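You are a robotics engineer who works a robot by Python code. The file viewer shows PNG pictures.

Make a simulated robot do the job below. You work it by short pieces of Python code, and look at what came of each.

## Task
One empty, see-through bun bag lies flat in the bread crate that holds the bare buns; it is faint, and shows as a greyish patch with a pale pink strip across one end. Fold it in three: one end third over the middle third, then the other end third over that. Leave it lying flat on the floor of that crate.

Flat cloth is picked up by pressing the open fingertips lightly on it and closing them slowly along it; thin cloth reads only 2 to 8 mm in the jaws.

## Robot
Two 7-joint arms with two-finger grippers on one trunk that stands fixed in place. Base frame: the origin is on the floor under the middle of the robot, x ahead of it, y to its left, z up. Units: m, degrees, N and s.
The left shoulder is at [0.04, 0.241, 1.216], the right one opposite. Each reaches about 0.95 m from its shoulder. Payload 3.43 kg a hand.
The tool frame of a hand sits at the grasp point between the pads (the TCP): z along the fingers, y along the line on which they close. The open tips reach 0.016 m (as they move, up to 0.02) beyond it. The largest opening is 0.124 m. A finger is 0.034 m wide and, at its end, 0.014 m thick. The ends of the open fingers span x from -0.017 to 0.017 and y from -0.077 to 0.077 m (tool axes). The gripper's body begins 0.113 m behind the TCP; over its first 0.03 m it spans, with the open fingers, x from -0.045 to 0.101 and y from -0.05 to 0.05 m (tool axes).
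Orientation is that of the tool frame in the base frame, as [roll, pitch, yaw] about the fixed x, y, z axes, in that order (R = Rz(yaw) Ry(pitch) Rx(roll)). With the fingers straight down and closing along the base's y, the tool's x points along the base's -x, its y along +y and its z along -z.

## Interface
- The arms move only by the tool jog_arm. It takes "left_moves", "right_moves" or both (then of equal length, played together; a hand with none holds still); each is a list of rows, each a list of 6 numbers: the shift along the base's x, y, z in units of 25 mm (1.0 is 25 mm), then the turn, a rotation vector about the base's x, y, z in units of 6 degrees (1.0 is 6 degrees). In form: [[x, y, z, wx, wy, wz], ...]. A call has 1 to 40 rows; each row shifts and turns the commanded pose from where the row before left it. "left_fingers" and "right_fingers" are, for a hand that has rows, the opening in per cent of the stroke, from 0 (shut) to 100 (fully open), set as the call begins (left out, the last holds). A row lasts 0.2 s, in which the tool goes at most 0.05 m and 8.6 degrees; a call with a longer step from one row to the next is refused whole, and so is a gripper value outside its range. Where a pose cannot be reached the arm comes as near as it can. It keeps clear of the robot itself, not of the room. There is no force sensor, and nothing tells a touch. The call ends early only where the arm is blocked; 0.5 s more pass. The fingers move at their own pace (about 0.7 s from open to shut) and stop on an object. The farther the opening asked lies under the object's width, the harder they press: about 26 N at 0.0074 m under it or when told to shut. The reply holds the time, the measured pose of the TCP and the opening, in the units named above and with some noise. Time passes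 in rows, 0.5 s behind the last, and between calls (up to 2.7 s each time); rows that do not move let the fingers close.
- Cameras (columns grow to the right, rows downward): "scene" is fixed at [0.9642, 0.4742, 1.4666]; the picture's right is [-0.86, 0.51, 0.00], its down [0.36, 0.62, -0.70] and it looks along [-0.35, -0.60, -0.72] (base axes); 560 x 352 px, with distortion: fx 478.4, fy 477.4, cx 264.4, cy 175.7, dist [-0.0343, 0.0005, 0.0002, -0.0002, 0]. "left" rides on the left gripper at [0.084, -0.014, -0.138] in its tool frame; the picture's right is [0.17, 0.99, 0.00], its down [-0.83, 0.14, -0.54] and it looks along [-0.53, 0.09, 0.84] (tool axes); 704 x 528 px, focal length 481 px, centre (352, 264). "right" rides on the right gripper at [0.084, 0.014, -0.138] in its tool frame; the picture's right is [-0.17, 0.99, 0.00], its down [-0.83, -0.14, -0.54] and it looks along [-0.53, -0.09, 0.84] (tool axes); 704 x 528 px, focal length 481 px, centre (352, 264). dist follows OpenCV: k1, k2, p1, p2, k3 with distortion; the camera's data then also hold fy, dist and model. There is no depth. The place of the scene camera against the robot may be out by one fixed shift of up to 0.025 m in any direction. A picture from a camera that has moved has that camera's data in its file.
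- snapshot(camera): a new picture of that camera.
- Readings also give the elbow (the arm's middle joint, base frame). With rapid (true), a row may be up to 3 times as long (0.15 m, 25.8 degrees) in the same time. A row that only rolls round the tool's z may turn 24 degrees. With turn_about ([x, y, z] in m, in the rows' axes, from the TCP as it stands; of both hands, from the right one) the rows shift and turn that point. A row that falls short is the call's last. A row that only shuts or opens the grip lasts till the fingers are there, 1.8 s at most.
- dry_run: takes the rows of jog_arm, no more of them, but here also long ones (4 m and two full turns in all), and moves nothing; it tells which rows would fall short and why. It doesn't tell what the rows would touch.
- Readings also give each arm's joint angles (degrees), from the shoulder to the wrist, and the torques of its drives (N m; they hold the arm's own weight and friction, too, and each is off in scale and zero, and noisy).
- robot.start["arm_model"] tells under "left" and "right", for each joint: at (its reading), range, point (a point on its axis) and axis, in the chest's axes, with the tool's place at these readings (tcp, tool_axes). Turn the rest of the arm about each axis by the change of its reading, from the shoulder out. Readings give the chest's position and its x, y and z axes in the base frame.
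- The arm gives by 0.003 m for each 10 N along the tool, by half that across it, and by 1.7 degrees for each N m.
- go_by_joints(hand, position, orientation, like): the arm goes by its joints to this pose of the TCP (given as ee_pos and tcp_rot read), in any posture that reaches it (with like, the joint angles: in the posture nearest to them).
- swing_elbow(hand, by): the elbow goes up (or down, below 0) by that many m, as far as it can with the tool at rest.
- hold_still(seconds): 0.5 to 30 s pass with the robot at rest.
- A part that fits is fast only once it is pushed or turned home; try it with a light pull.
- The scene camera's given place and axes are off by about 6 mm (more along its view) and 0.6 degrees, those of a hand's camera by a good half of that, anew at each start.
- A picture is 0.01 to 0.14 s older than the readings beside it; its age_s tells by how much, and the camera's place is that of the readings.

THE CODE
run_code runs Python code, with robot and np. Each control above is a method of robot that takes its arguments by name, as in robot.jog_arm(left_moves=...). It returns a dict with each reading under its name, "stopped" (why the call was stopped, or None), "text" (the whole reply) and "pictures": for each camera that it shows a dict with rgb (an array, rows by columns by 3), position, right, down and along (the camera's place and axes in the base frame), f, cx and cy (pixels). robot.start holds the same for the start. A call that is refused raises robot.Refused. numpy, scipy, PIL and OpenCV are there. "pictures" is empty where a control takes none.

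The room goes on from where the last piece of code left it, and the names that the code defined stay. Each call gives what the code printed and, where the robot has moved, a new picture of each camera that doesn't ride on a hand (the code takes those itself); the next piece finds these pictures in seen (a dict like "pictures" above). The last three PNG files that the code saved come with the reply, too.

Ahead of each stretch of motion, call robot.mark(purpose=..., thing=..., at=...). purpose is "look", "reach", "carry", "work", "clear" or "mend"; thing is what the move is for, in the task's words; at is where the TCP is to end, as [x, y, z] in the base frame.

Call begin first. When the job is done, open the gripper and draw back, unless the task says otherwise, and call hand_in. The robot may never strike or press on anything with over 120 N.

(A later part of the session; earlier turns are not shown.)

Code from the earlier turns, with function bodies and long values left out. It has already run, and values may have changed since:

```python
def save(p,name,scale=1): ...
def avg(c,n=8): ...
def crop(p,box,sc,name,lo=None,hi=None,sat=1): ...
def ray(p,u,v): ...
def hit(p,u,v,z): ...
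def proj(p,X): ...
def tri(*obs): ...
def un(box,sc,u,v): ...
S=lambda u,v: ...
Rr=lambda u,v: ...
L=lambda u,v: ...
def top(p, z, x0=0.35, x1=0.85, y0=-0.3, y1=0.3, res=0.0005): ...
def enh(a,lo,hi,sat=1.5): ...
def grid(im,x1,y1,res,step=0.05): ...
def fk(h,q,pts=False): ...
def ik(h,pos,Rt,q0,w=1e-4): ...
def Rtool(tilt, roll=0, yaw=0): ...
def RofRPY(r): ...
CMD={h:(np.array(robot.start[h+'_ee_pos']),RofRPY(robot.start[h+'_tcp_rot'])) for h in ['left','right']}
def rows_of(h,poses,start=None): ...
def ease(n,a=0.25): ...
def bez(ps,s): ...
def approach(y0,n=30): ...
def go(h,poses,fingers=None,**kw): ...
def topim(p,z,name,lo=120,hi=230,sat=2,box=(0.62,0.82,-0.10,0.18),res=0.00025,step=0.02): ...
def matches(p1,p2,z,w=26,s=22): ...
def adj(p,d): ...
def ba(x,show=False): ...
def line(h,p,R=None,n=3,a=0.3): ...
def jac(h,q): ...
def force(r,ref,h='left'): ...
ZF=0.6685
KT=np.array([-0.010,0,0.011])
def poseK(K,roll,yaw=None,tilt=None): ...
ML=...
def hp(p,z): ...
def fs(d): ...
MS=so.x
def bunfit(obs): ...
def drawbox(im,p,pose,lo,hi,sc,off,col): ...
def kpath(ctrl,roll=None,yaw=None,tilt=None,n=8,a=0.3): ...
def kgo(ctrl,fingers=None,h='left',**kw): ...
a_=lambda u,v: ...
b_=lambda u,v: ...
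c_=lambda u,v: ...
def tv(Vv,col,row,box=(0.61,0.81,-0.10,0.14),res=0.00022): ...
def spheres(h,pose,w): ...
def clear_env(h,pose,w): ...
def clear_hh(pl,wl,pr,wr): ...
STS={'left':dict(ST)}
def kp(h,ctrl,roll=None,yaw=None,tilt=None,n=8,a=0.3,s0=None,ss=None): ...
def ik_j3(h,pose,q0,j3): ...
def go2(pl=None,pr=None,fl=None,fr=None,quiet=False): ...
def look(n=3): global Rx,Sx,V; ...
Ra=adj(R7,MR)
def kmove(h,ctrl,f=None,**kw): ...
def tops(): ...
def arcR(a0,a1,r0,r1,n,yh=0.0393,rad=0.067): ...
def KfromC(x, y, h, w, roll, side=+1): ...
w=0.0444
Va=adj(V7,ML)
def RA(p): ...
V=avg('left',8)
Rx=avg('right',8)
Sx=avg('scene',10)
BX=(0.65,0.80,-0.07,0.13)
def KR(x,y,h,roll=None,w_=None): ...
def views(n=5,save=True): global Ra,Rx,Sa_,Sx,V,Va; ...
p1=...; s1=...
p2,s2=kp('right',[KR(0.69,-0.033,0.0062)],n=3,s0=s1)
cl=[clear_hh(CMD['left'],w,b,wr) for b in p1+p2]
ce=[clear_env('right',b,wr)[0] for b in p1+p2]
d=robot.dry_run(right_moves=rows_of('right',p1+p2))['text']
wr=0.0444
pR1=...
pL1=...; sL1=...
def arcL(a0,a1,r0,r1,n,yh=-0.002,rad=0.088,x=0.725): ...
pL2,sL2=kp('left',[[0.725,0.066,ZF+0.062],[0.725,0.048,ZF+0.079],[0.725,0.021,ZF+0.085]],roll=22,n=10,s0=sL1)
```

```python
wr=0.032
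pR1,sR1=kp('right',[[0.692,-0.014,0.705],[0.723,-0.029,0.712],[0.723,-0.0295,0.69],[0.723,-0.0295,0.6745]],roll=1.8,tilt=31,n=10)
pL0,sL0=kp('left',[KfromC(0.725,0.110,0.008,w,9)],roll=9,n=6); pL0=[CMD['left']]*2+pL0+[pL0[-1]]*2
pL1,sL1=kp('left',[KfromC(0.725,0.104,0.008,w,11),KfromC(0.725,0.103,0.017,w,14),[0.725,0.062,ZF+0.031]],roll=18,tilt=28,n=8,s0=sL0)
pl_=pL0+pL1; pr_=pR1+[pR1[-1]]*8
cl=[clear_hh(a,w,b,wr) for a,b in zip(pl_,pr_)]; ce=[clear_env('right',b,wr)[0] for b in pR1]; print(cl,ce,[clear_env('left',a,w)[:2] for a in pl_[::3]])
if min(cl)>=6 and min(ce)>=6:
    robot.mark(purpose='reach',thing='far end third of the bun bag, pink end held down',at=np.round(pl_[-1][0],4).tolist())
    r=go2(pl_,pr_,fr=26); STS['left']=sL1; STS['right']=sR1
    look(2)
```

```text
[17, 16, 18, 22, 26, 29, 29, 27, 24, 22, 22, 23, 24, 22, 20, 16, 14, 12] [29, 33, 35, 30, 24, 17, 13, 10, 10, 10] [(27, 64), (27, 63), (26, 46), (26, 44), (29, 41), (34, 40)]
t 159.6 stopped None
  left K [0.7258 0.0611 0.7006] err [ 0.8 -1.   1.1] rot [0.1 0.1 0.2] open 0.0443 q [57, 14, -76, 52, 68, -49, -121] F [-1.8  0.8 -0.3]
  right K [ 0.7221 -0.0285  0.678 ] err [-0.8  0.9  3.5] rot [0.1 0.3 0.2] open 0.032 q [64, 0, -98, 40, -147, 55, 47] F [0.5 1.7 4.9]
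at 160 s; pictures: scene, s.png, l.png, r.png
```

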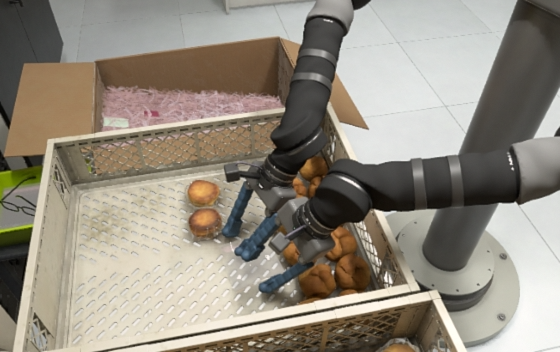

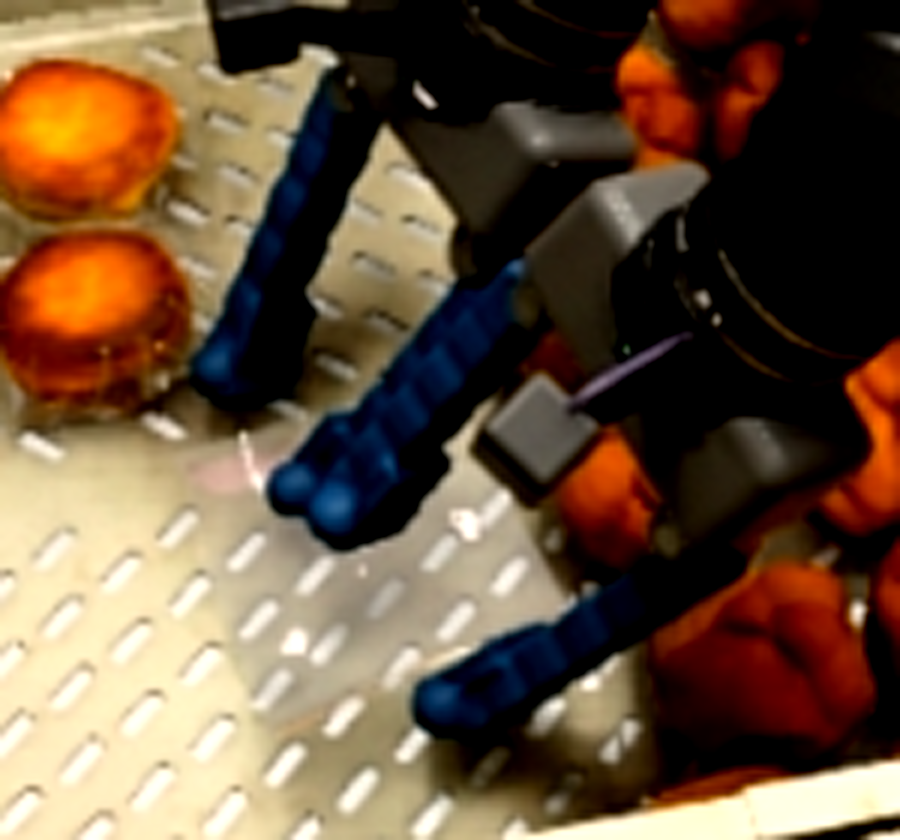

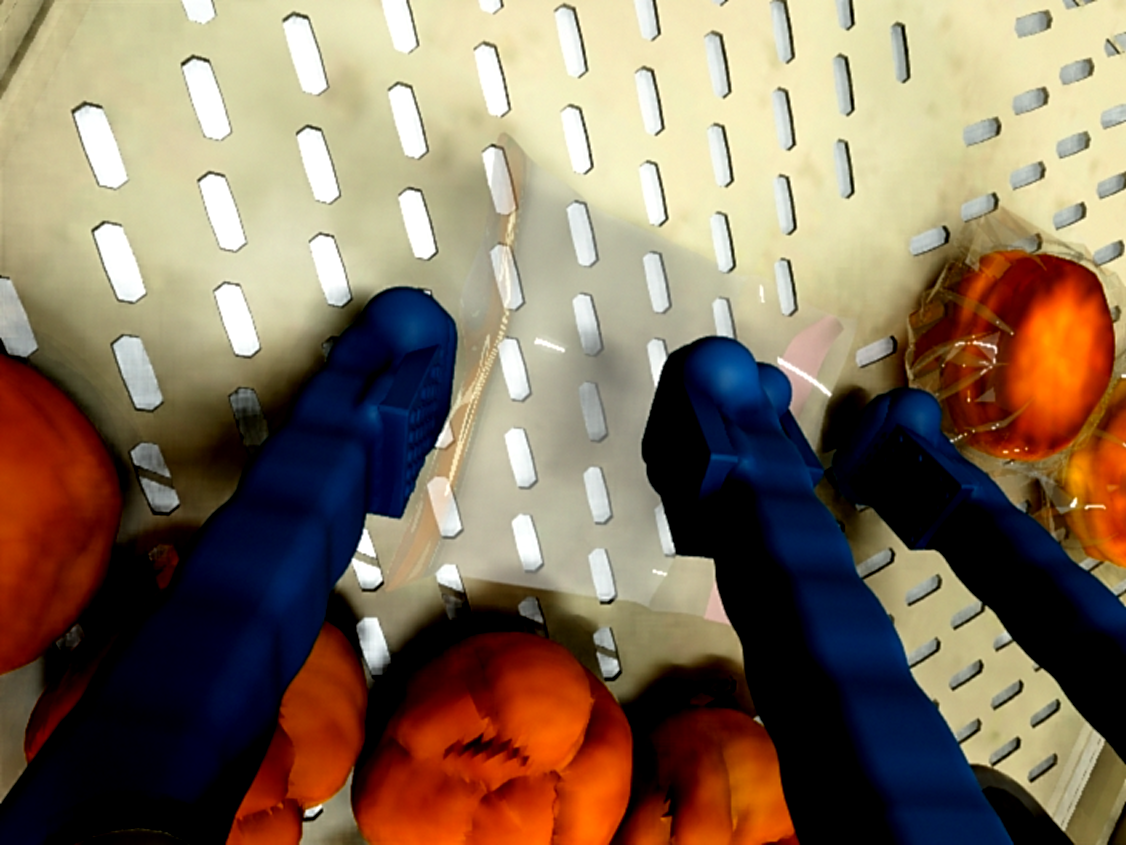

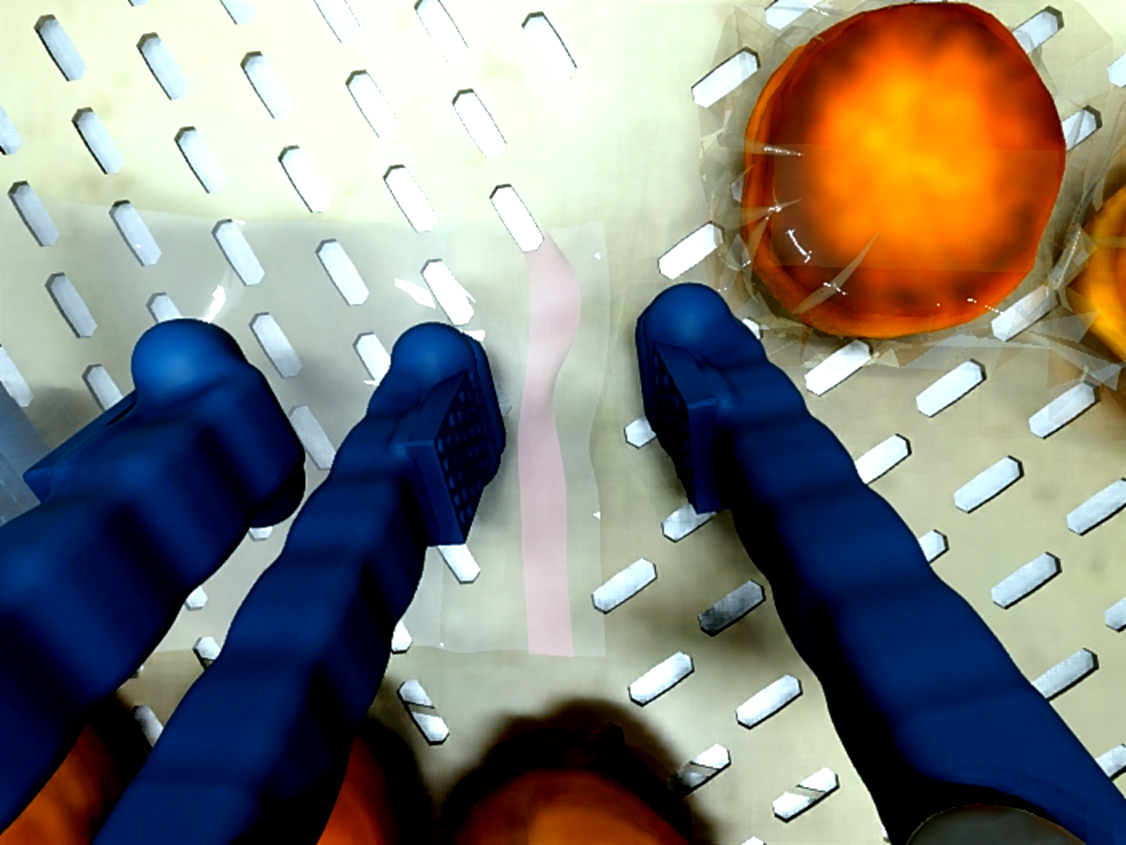

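```python
BX=(0.65,0.81,-0.07,0.13)
views(4)
```

```text
cams [0.7419 0.1291 0.8627] [ 0.7271 -0.0392  0.8549]
at 160 s; pictures: t1.png, t2.png, t3.png
```

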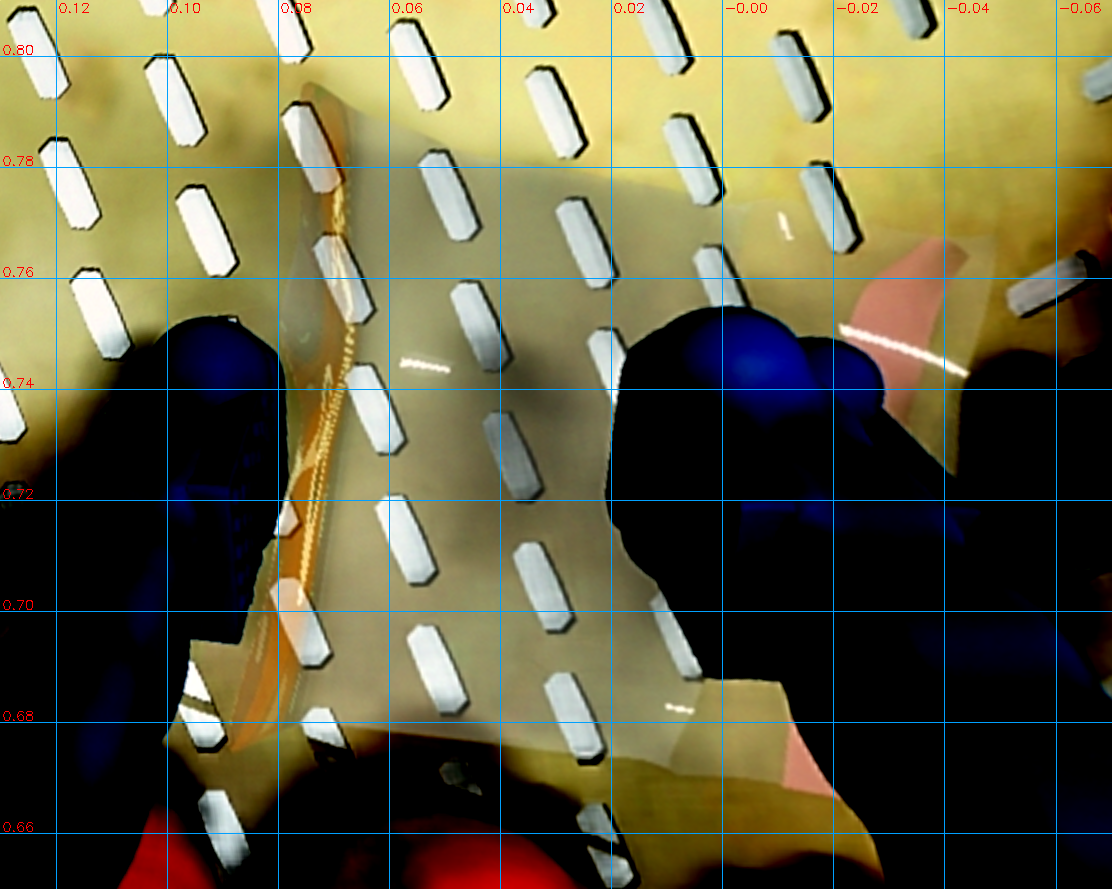

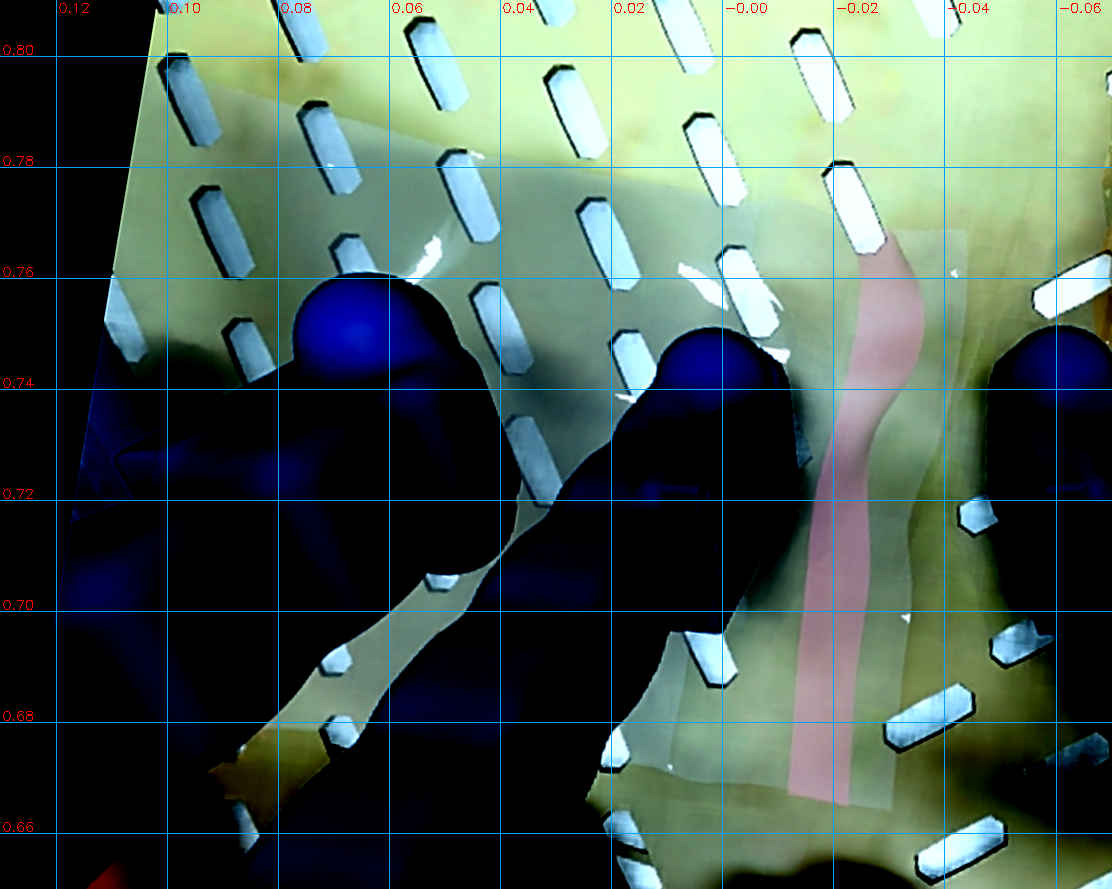

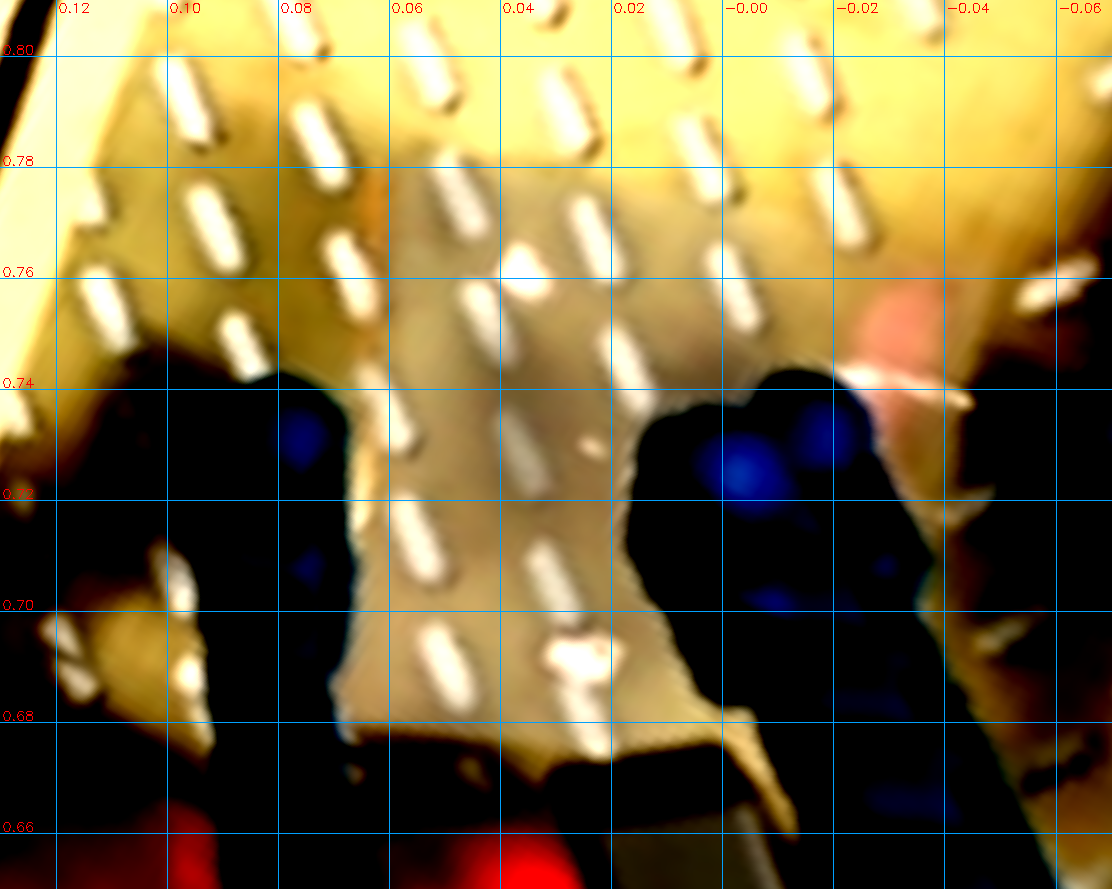

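```python
robot.mark(purpose='work',thing='grip the far end third of the bun bag',at=[0.735,0.072,0.707])
r=kmove('left',[[0.730,0.066,ZF+0.027]],f=18,yaw=-4,n=2)
r=kmove('left',[[0.731,0.069,ZF+0.025]],f=0,yaw=-5,n=2)
look(1)
```

```text
t 160.7 stopped None
  left K [0.7305 0.065  0.698 ] err [ 0.4 -1.   2.5] rot [-0.2 -0.2 -0.3] open 0.0221 q [57, 14, -74, 48, 74, -47, -133] F [-2.7  0.7  1.5]
t 161.9 stopped None
  left K [0.7312 0.0694 0.6953] err [0.3 0.4 1.8] rot [-0.1  0.1  0.1] open 0.0017 q [57, 14, -74, 47, 75, -47, -136] F [-0.4  0.5 -0.4]
at 163 s; pictures: scene, s.png, l.png, r.png
```

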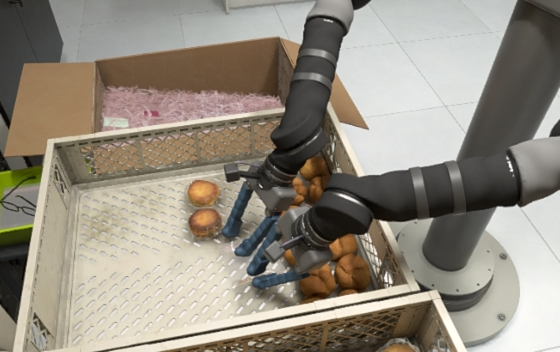

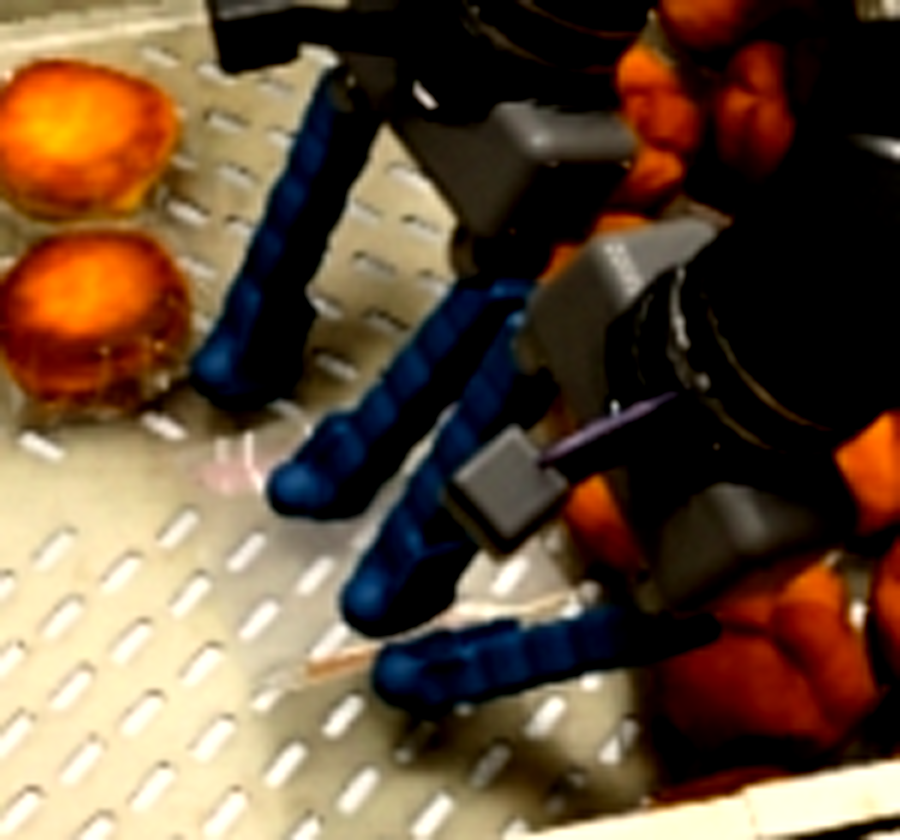

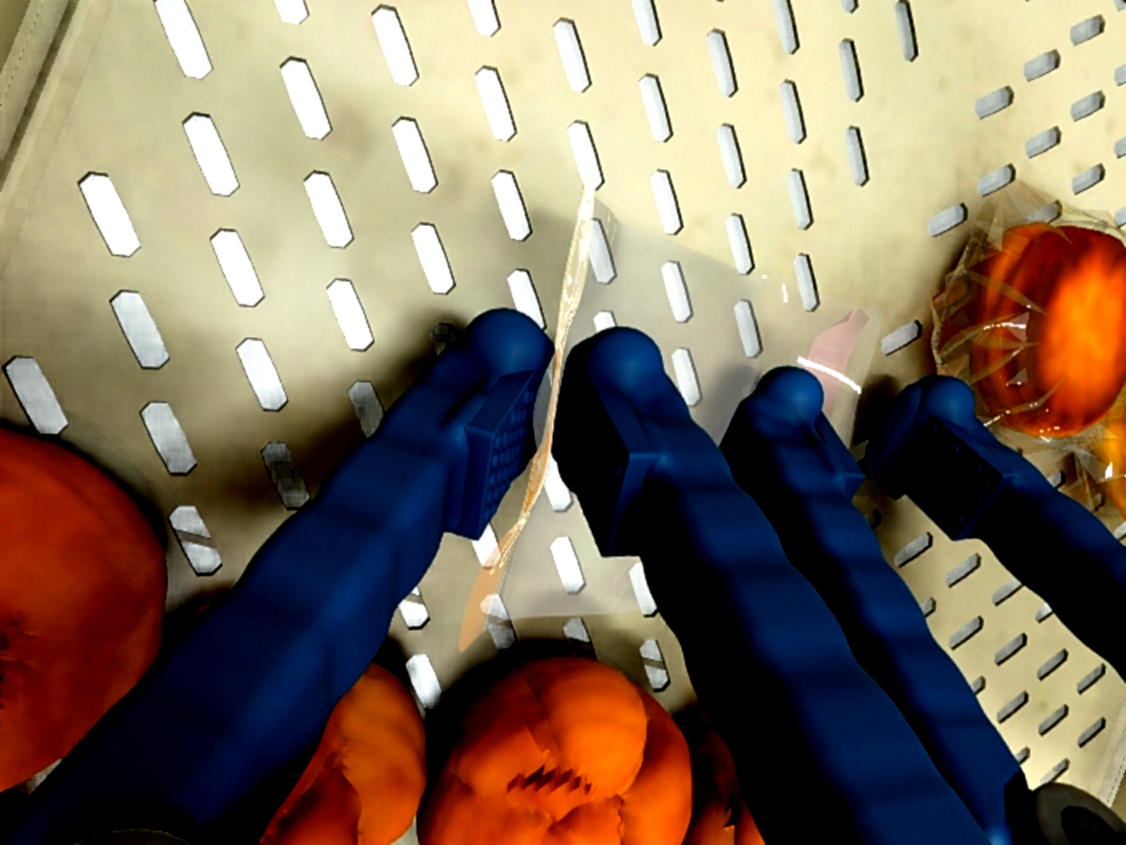

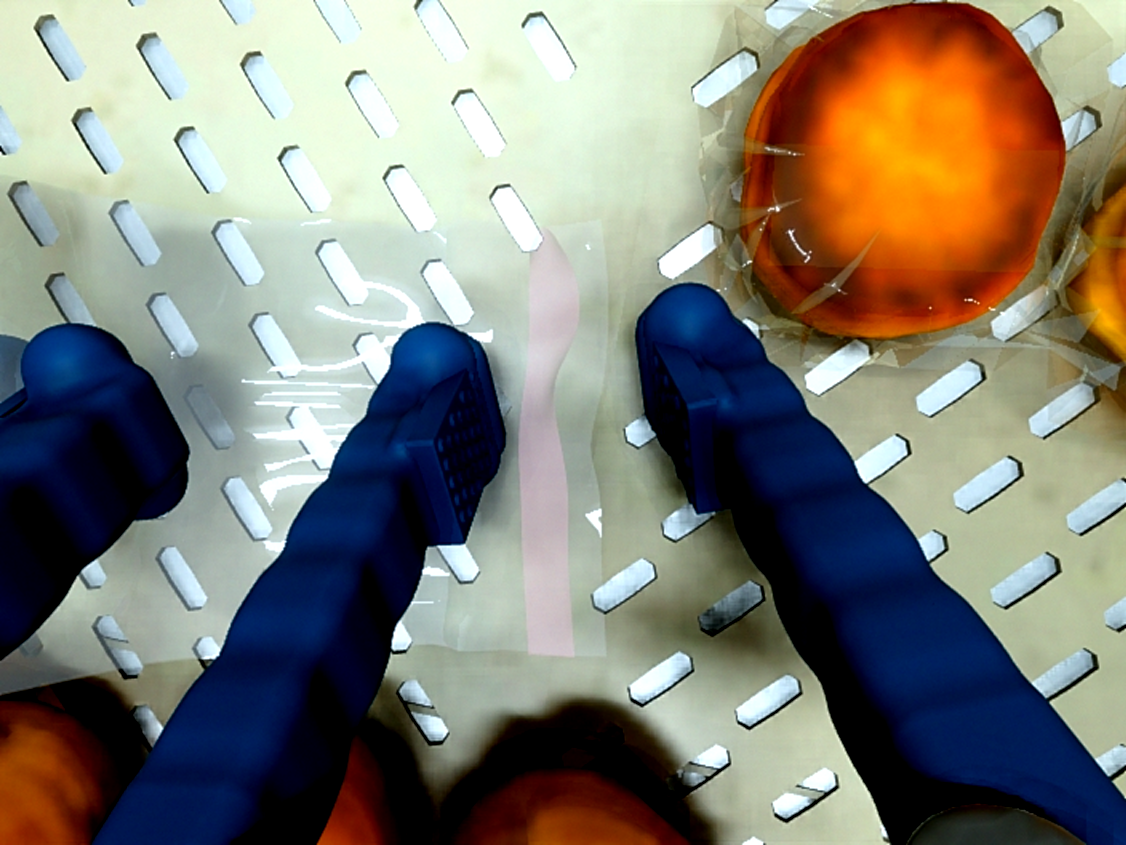

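```python
pa,sa=kp('left',[[0.7235,0.068,ZF+0.036]],yaw=1,n=3,ss=[0.15,0.55,1.0])
pb,sb=kp('left',[[0.7235,0.064,ZF+0.063],[0.7235,0.047,ZF+0.079],[0.7235,0.021,ZF+0.0845]],roll=20,n=10,s0=sa,ss=[0.1,0.22,0.35,0.48,0.61,0.74,0.86,0.95,1.0])
cl=[clear_hh(a,0,CMD['right'],wr) for a in pa+pb]; print(cl,[round(np.hypot(p[0][1]+(p[1]@KT)[1]+0.002,p[0][2]+(p[1]@KT)[2]-ZF)*1000) for p in pa+pb])
if min(cl)>=6:
    robot.mark(purpose='work',thing='bend up the pink lip of the bun bag',at=np.round(pb[-1][0],4).tolist())
    r=go2(pa+pb,None); STS['left']=sb
    look(1)
```

```text
[33, 30, 28, 27, 26, 23, 21, 17, 13, 11, 10, 9] [76, 77, 79, 81, 84, 86, 87, 88, 88, 88, 88, 88]
t 166.6 stopped None
  left K [0.7227 0.0215 0.7548] err [-0.8  0.4  1.9] rot [0.3 0.1 0. ] open 0.0017 q [60, 14, -75, 60, 67, -56, -111] F [ 0.7 -0.3 -4.2]
  right K [ 0.7222 -0.0287  0.678 ] err [-0.7  0.7  3.5] rot [0.1 0.3 0.2] open 0.032 q [64, 0, -98, 40, -147, 55, 47] F [0.4 1.4 5.1]
at 168 s; pictures: scene, s.png, l.png, r.png
```

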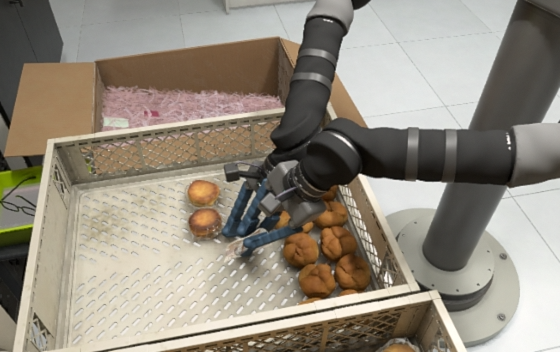

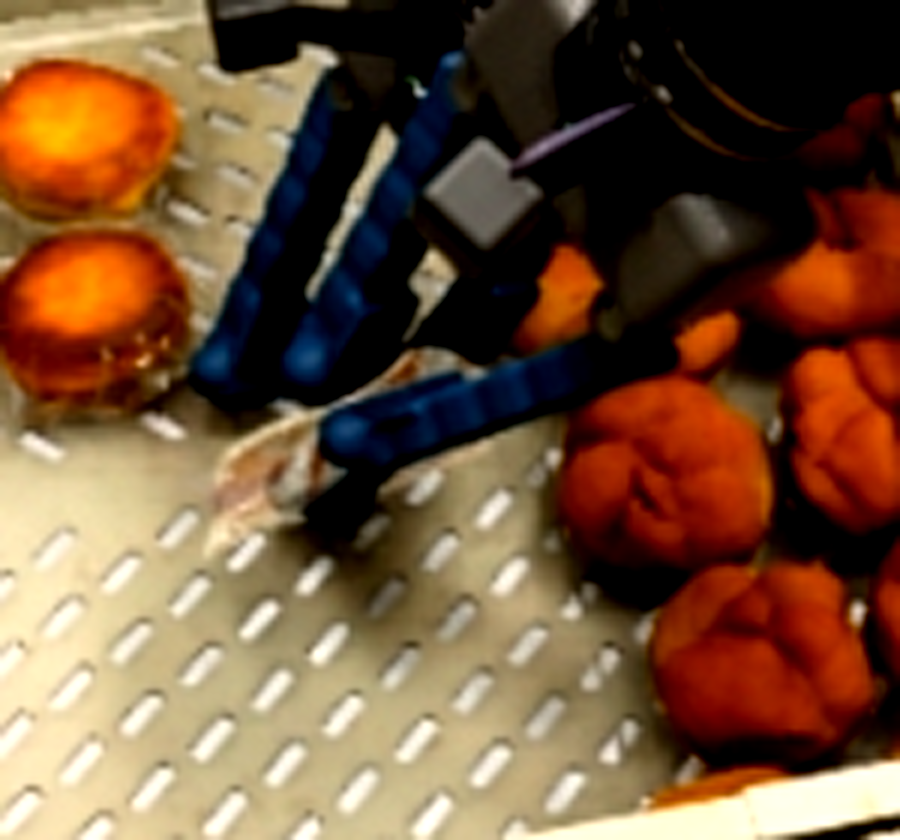

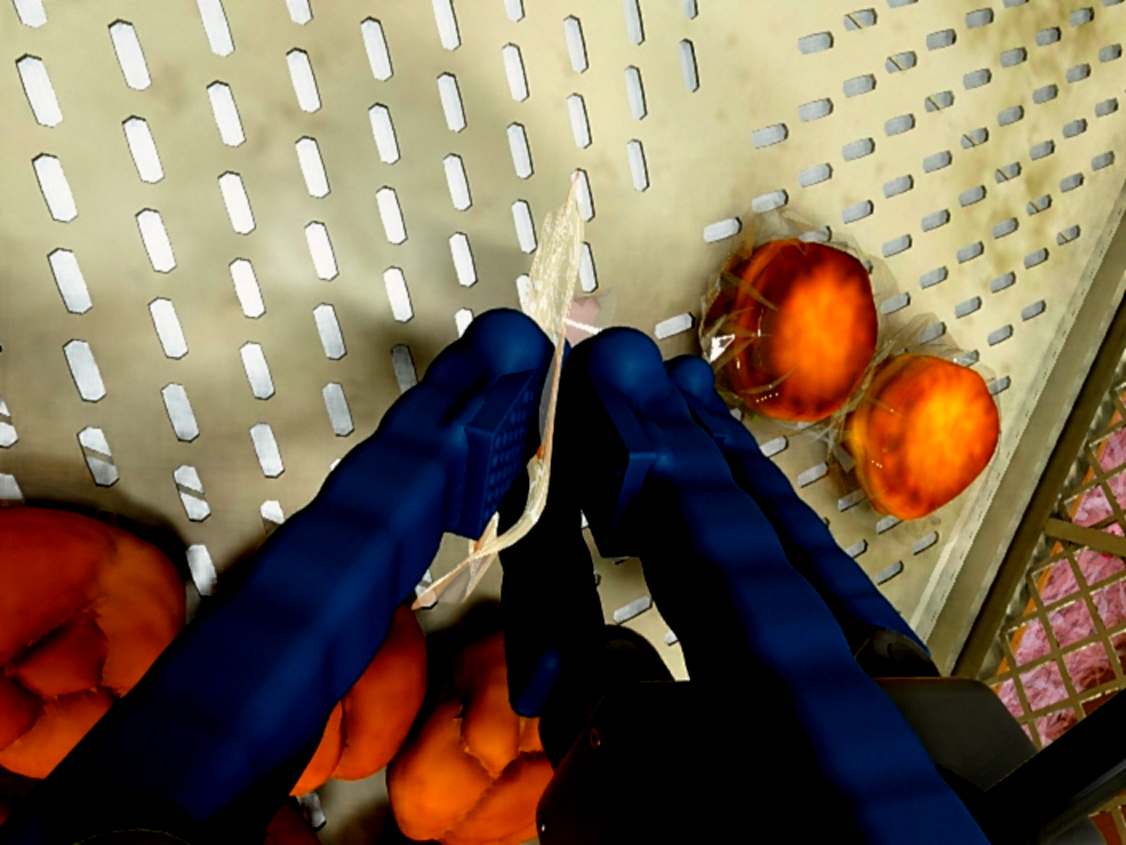

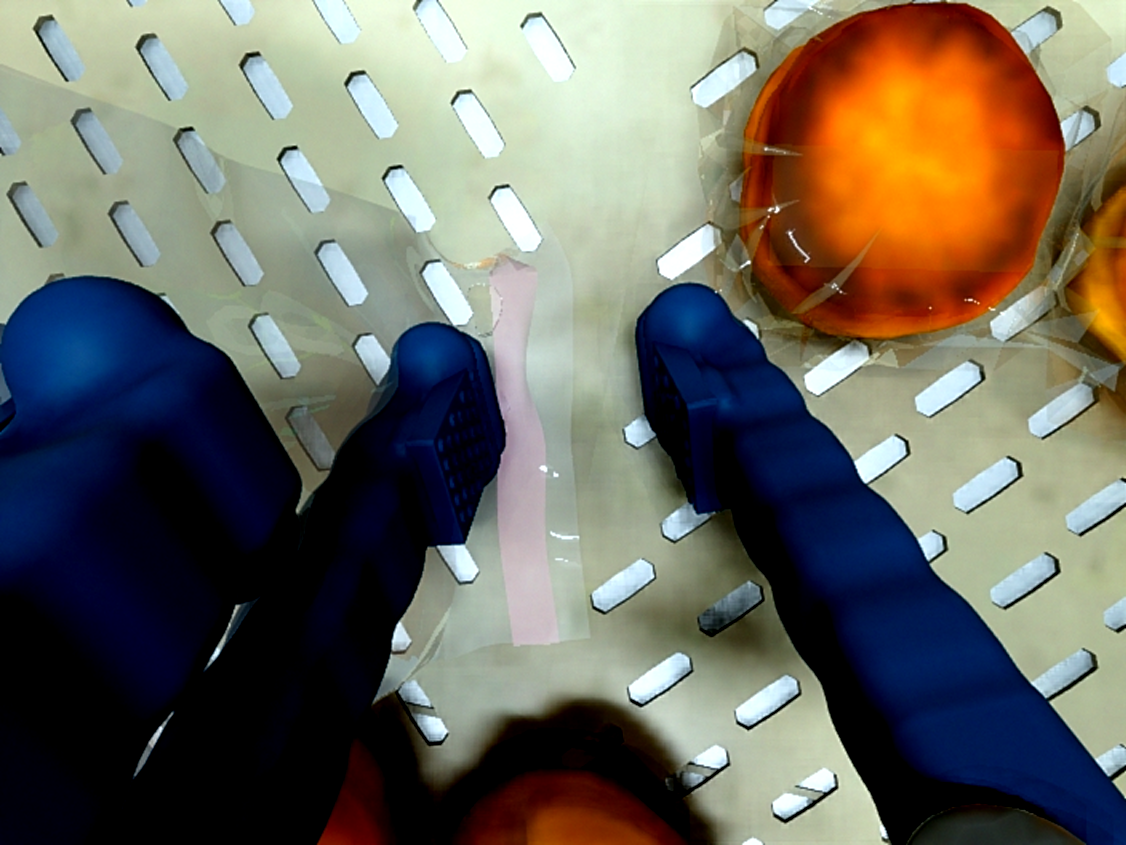

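```python
wr=0.05
pl_,sl=kp('left',[[0.7235,0.047,ZF+0.079],[0.7235,0.070,ZF+0.063],[0.724,0.072,ZF+0.026]],roll=18,yaw=0,n=12)
pr_,sr=kp('right',[[0.723,-0.040,0.695],[0.723,-0.022,0.694],[0.723,-0.014,0.686]],roll=-2,n=12,ss=np.linspace(0.15,1,12))
cl=[clear_hh(a,0,b,wr) for a,b in zip(pl_,pr_)]; ce=[clear_env('right',b,wr)[0] for b in pr_]; print(cl,ce)
```

```text
[6, 7, 9, 13, 17, 21, 24, 26, 27, 26, 25, 23] [1, 2, 3, 5, 6, 8, 9, 11, 12, 14, 15, 16]
at 168 s; pictures: none, as the robot has not moved
```

```python
pa,sa=kp('right',[[0.723,-0.031,0.692],[0.723,-0.024,0.692]],roll=-1,n=6,ss=[0.2,0.45,0.65,0.8,0.92,1])
pb,sb=kp('right',[[0.723,-0.015,0.690],[0.723,-0.014,0.686]],roll=-2,n=6,s0=sa,ss=[0.3,0.55,0.75,0.88,0.96,1])
cl=[clear_hh(a,0,b,w_) for a,b,w_ in zip(pl_,pa+pb,[0.032]*6+[0.048]*6)]; ce=[clear_env('right',b,w_)[0] for b,w_ in zip(pa+pb,[0.032]*6+[0.048]*6)]; print(cl,ce)
if min(cl)>=6 and min(ce)>=6:
    robot.mark(purpose='work',thing='raise the pink lip of the bun bag',at=np.round(pl_[-1][0],4).tolist())
    r=go2(pl_[:6],pa); r=go2(pl_[6:],pb,fr=39); STS['left']=sl;STS['right']=sb; wr=0.048
    look(1); views(2)
```

```text
[7, 6, 6, 10, 15, 19, 20, 21, 23, 23, 24, 24] [10, 12, 14, 16, 17, 18, 14, 16, 17, 17, 17, 17]
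t 170.3 stopped None
  left K [0.7235 0.056  0.7367] err [-0.1  0.5  1.1] rot [ 0.2 -0.1  0.2] open 0.0017 q [58, 17, -75, 59, 68, -54, -116] F [ 1.  -0.2 -1.8]
  right K [ 0.7231 -0.0234  0.6924] err [0.1 0.7 0.4] rot [-0.3  0.1 -0.3] open 0.032 q [66, 2, -100, 45, -146, 55, 50] F [ 0.4  1.1 -1.5]
t 172.1 stopped None
  left K [0.7245 0.0711 0.6961] err [ 0.5 -0.9  1.6] rot [-0.   0.   0.1] open 0.0017 q [56, 16, -75, 53, 68, -48, -123] F [-1.7  1.2  1. ]
  right K [ 0.7228 -0.0145  0.6853] err [-0.3 -0.5 -0.7] rot [ 0.1 -0.2 -0.2] open 0.0479 q [65, 1, -99, 42, -145, 53, 50] F [-1.   0.6  0.7]
cams [0.7403 0.1399 0.8581] [ 0.7264 -0.036   0.8628]
at 178 s; pictures: scene, t1.png, t2.png, t3.png
```

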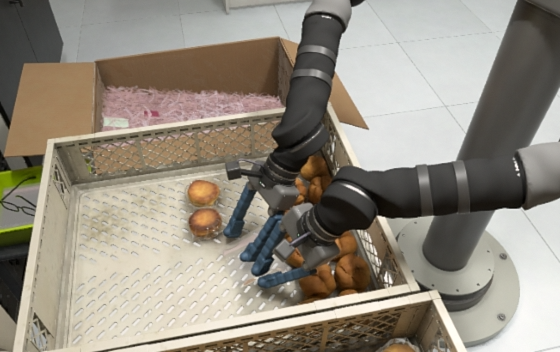

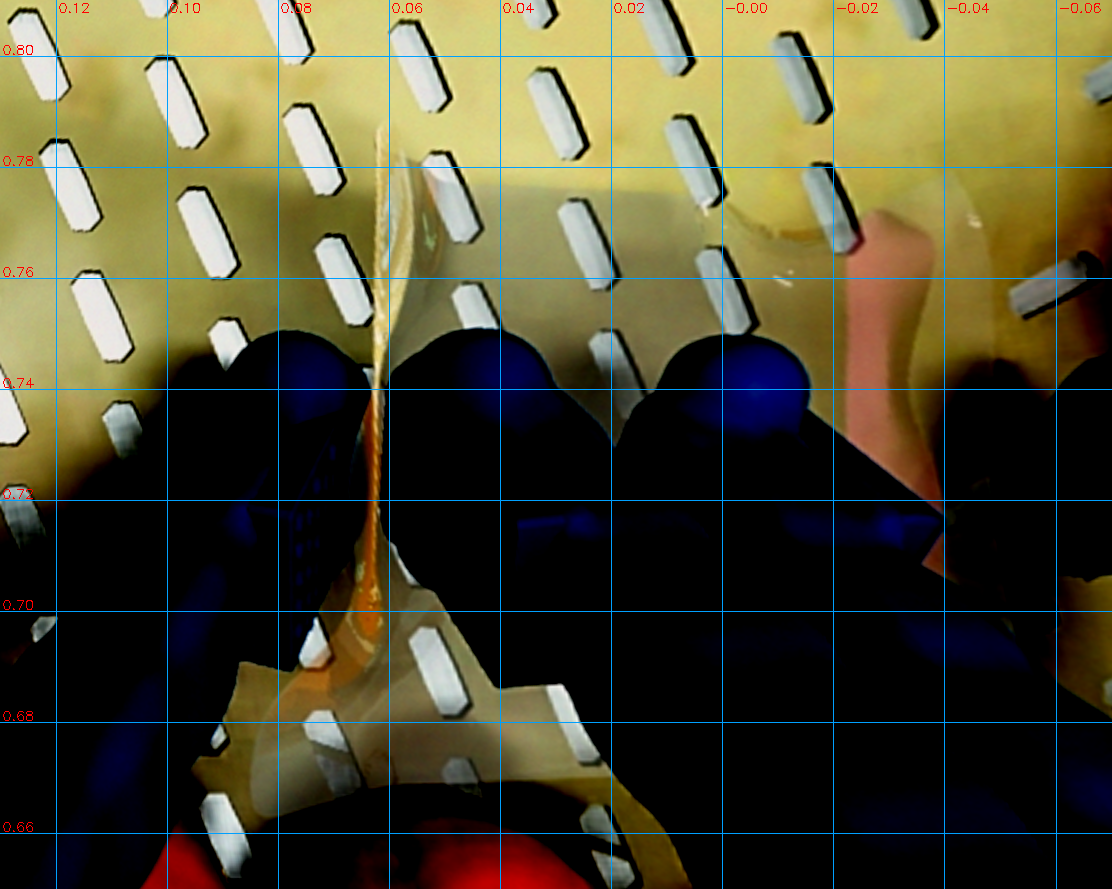

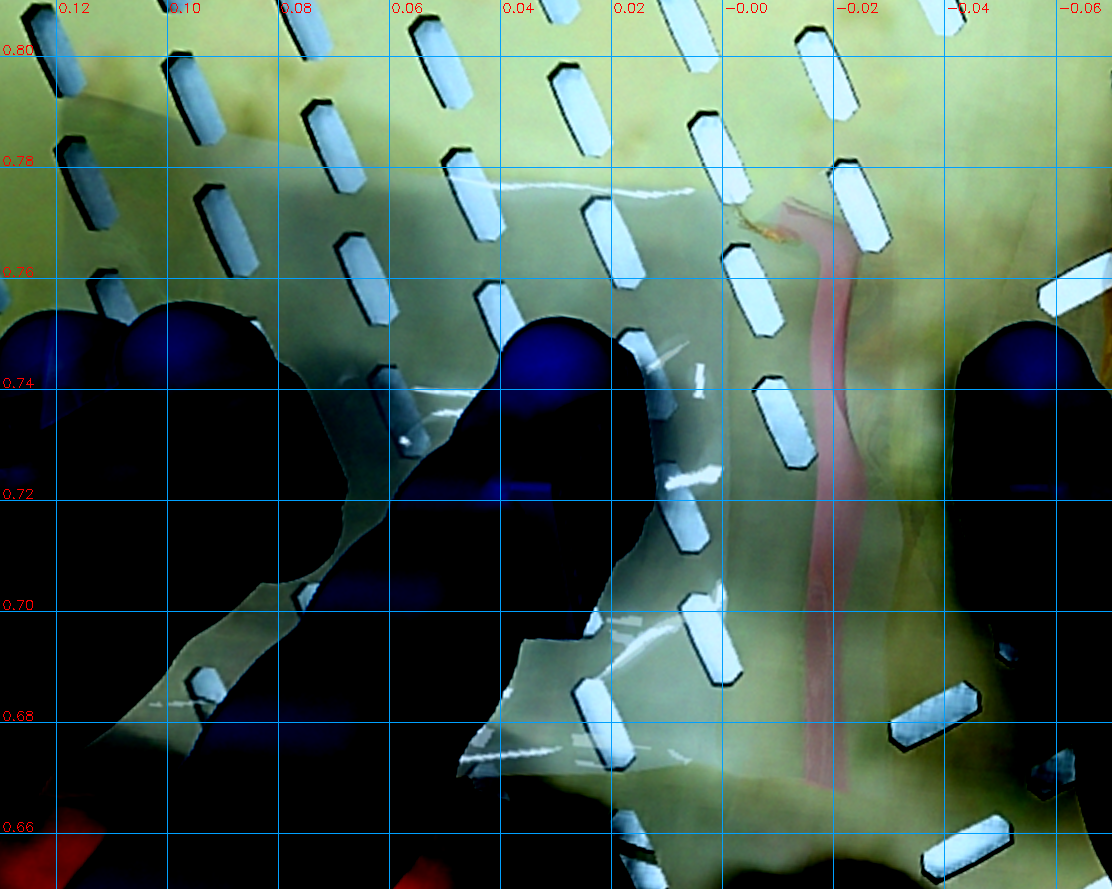

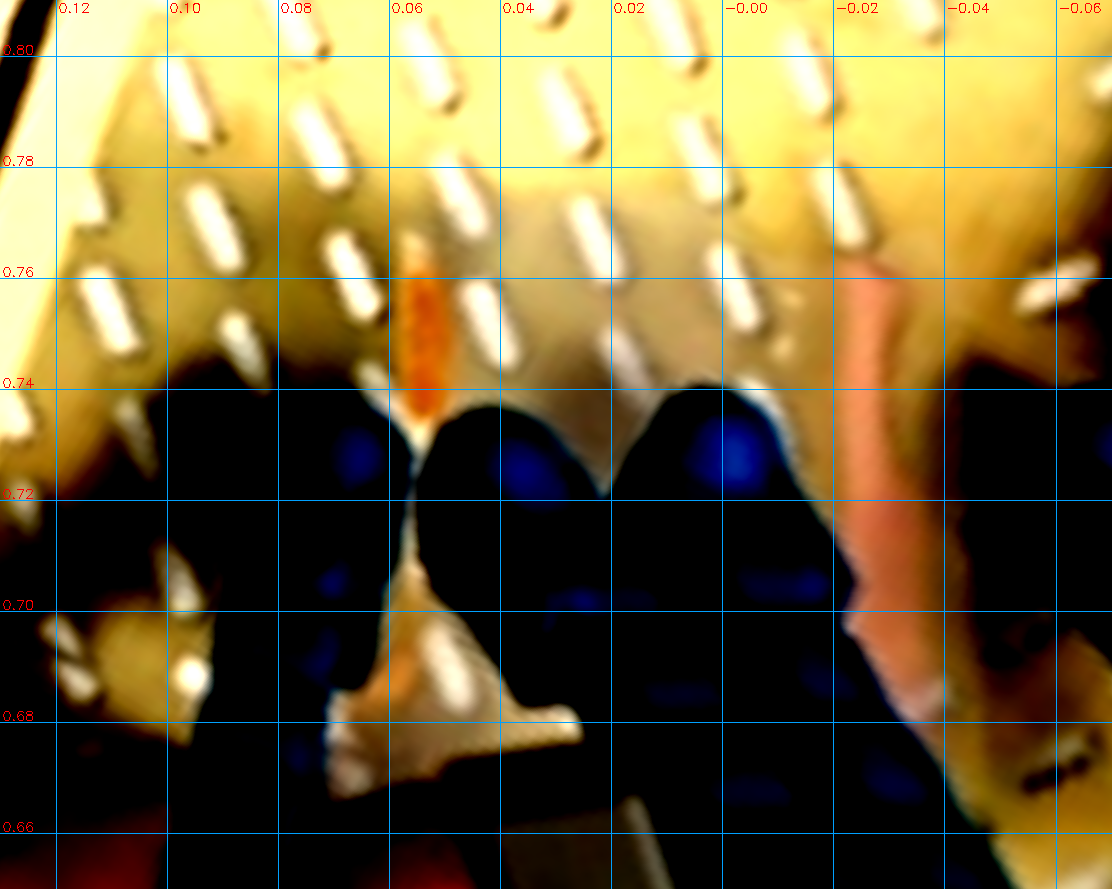

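```python
w=wr=0.0444; RR=-24
pl_,sl=kp('left',[[0.724,0.090,ZF+0.026],[0.724,0.096,0.686],[0.724,0.096,0.6745]],roll=-1,tilt=28,n=8)
K1=KfromC(0.723,-0.044,0.008,wr,RR,-1)
pr_,sr=kp('right',[K1+[0,-0.001,0.002],K1],roll=RR,tilt=26,n=7); pr_=[CMD['right']]+pr_
ph,sh=kp('right',[KfromC(0.723,-0.031,0.006,wr,RR,-1),KfromC(0.723,-0.031,0.017,wr,RR,-1),KfromC(0.723,-0.019,0.025,wr,RR,-1)],n=8,s0=sr)
cl=[clear_hh(a,w,b,wr) for a,b in zip(pl_+[pl_[-1]]*8,pr_+ph)]; ce=[clear_env('right',b,wr)[0] for b in pr_+ph]; print(cl,ce,clear_env('left',pl_[-1],w))
d=robot.dry_run(left_moves=rows_of('left',pl_+[pl_[-1]]*8),right_moves=rows_of('right',pr_+ph))['text']; print(d)
```

```text
[6, 12, 19, 25, 29, 32, 31, 31, 29, 26, 22, 18, 15, 11, 8, 7] [19, 18, 17, 15, 14, 12, 11, 11, 12, 15, 19, 23, 27, 32, 36, 37] (14, 49, np.float64(-0.8))
every row is in reach
at 181 s; pictures: scene
```

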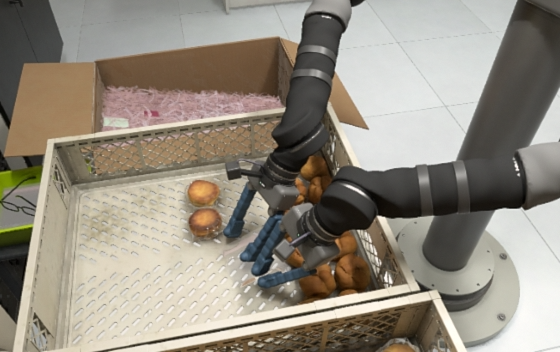

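```python
wr=0.036
K1=KfromC(0.723,-0.044,0.008,wr,RR,-1)
pr_,sr=kp('right',[K1+[0,-0.001,0.002],K1],roll=RR,tilt=26,n=8)
ph,sh=kp('right',[KfromC(0.723,-0.031,0.006,wr,RR,-1),KfromC(0.723,-0.031,0.017,wr,RR,-1),KfromC(0.723,-0.019,0.025,wr,RR,-1)],n=8,s0=sr)
cl=[clear_hh(a,w,b,wr) for a,b in zip(pl_+[pl_[-1]]*8,pr_+ph)]; print(cl)
if min(cl)>=6:
    robot.mark(purpose='work',thing='hold the bun bag down and lift its pink end third',at=np.round(ph[-1][0],4).tolist())
    r=go2(pl_,pr_+ph,fl=36,fr=29); STS['left']=sl;STS['right']=sh
    look(2)
```

```text
[11, 19, 26, 33, 38, 40, 39, 39, 37, 34, 29, 26, 23, 18, 15, 14]
t 185.2 stopped None
  left K [0.7252 0.0955 0.6787] err [ 1.1 -0.4  4.2] rot [-0.2 -0.1  0.1] open 0.0438 q [58, 9, -81, 46, 57, -61, -113] F [-1.5  0.4  6.6]
  right K [0.7225 0.0051 0.7048] err [-0.6  0.9 -0.7] rot [-0.3 -0.  -0.1] open 0.0359 q [61, 9, -85, 46, -123, 42, 35] F [ 2.5  2.5 -3.5]
at 187 s; pictures: scene, s.png, l.png, r.png
```

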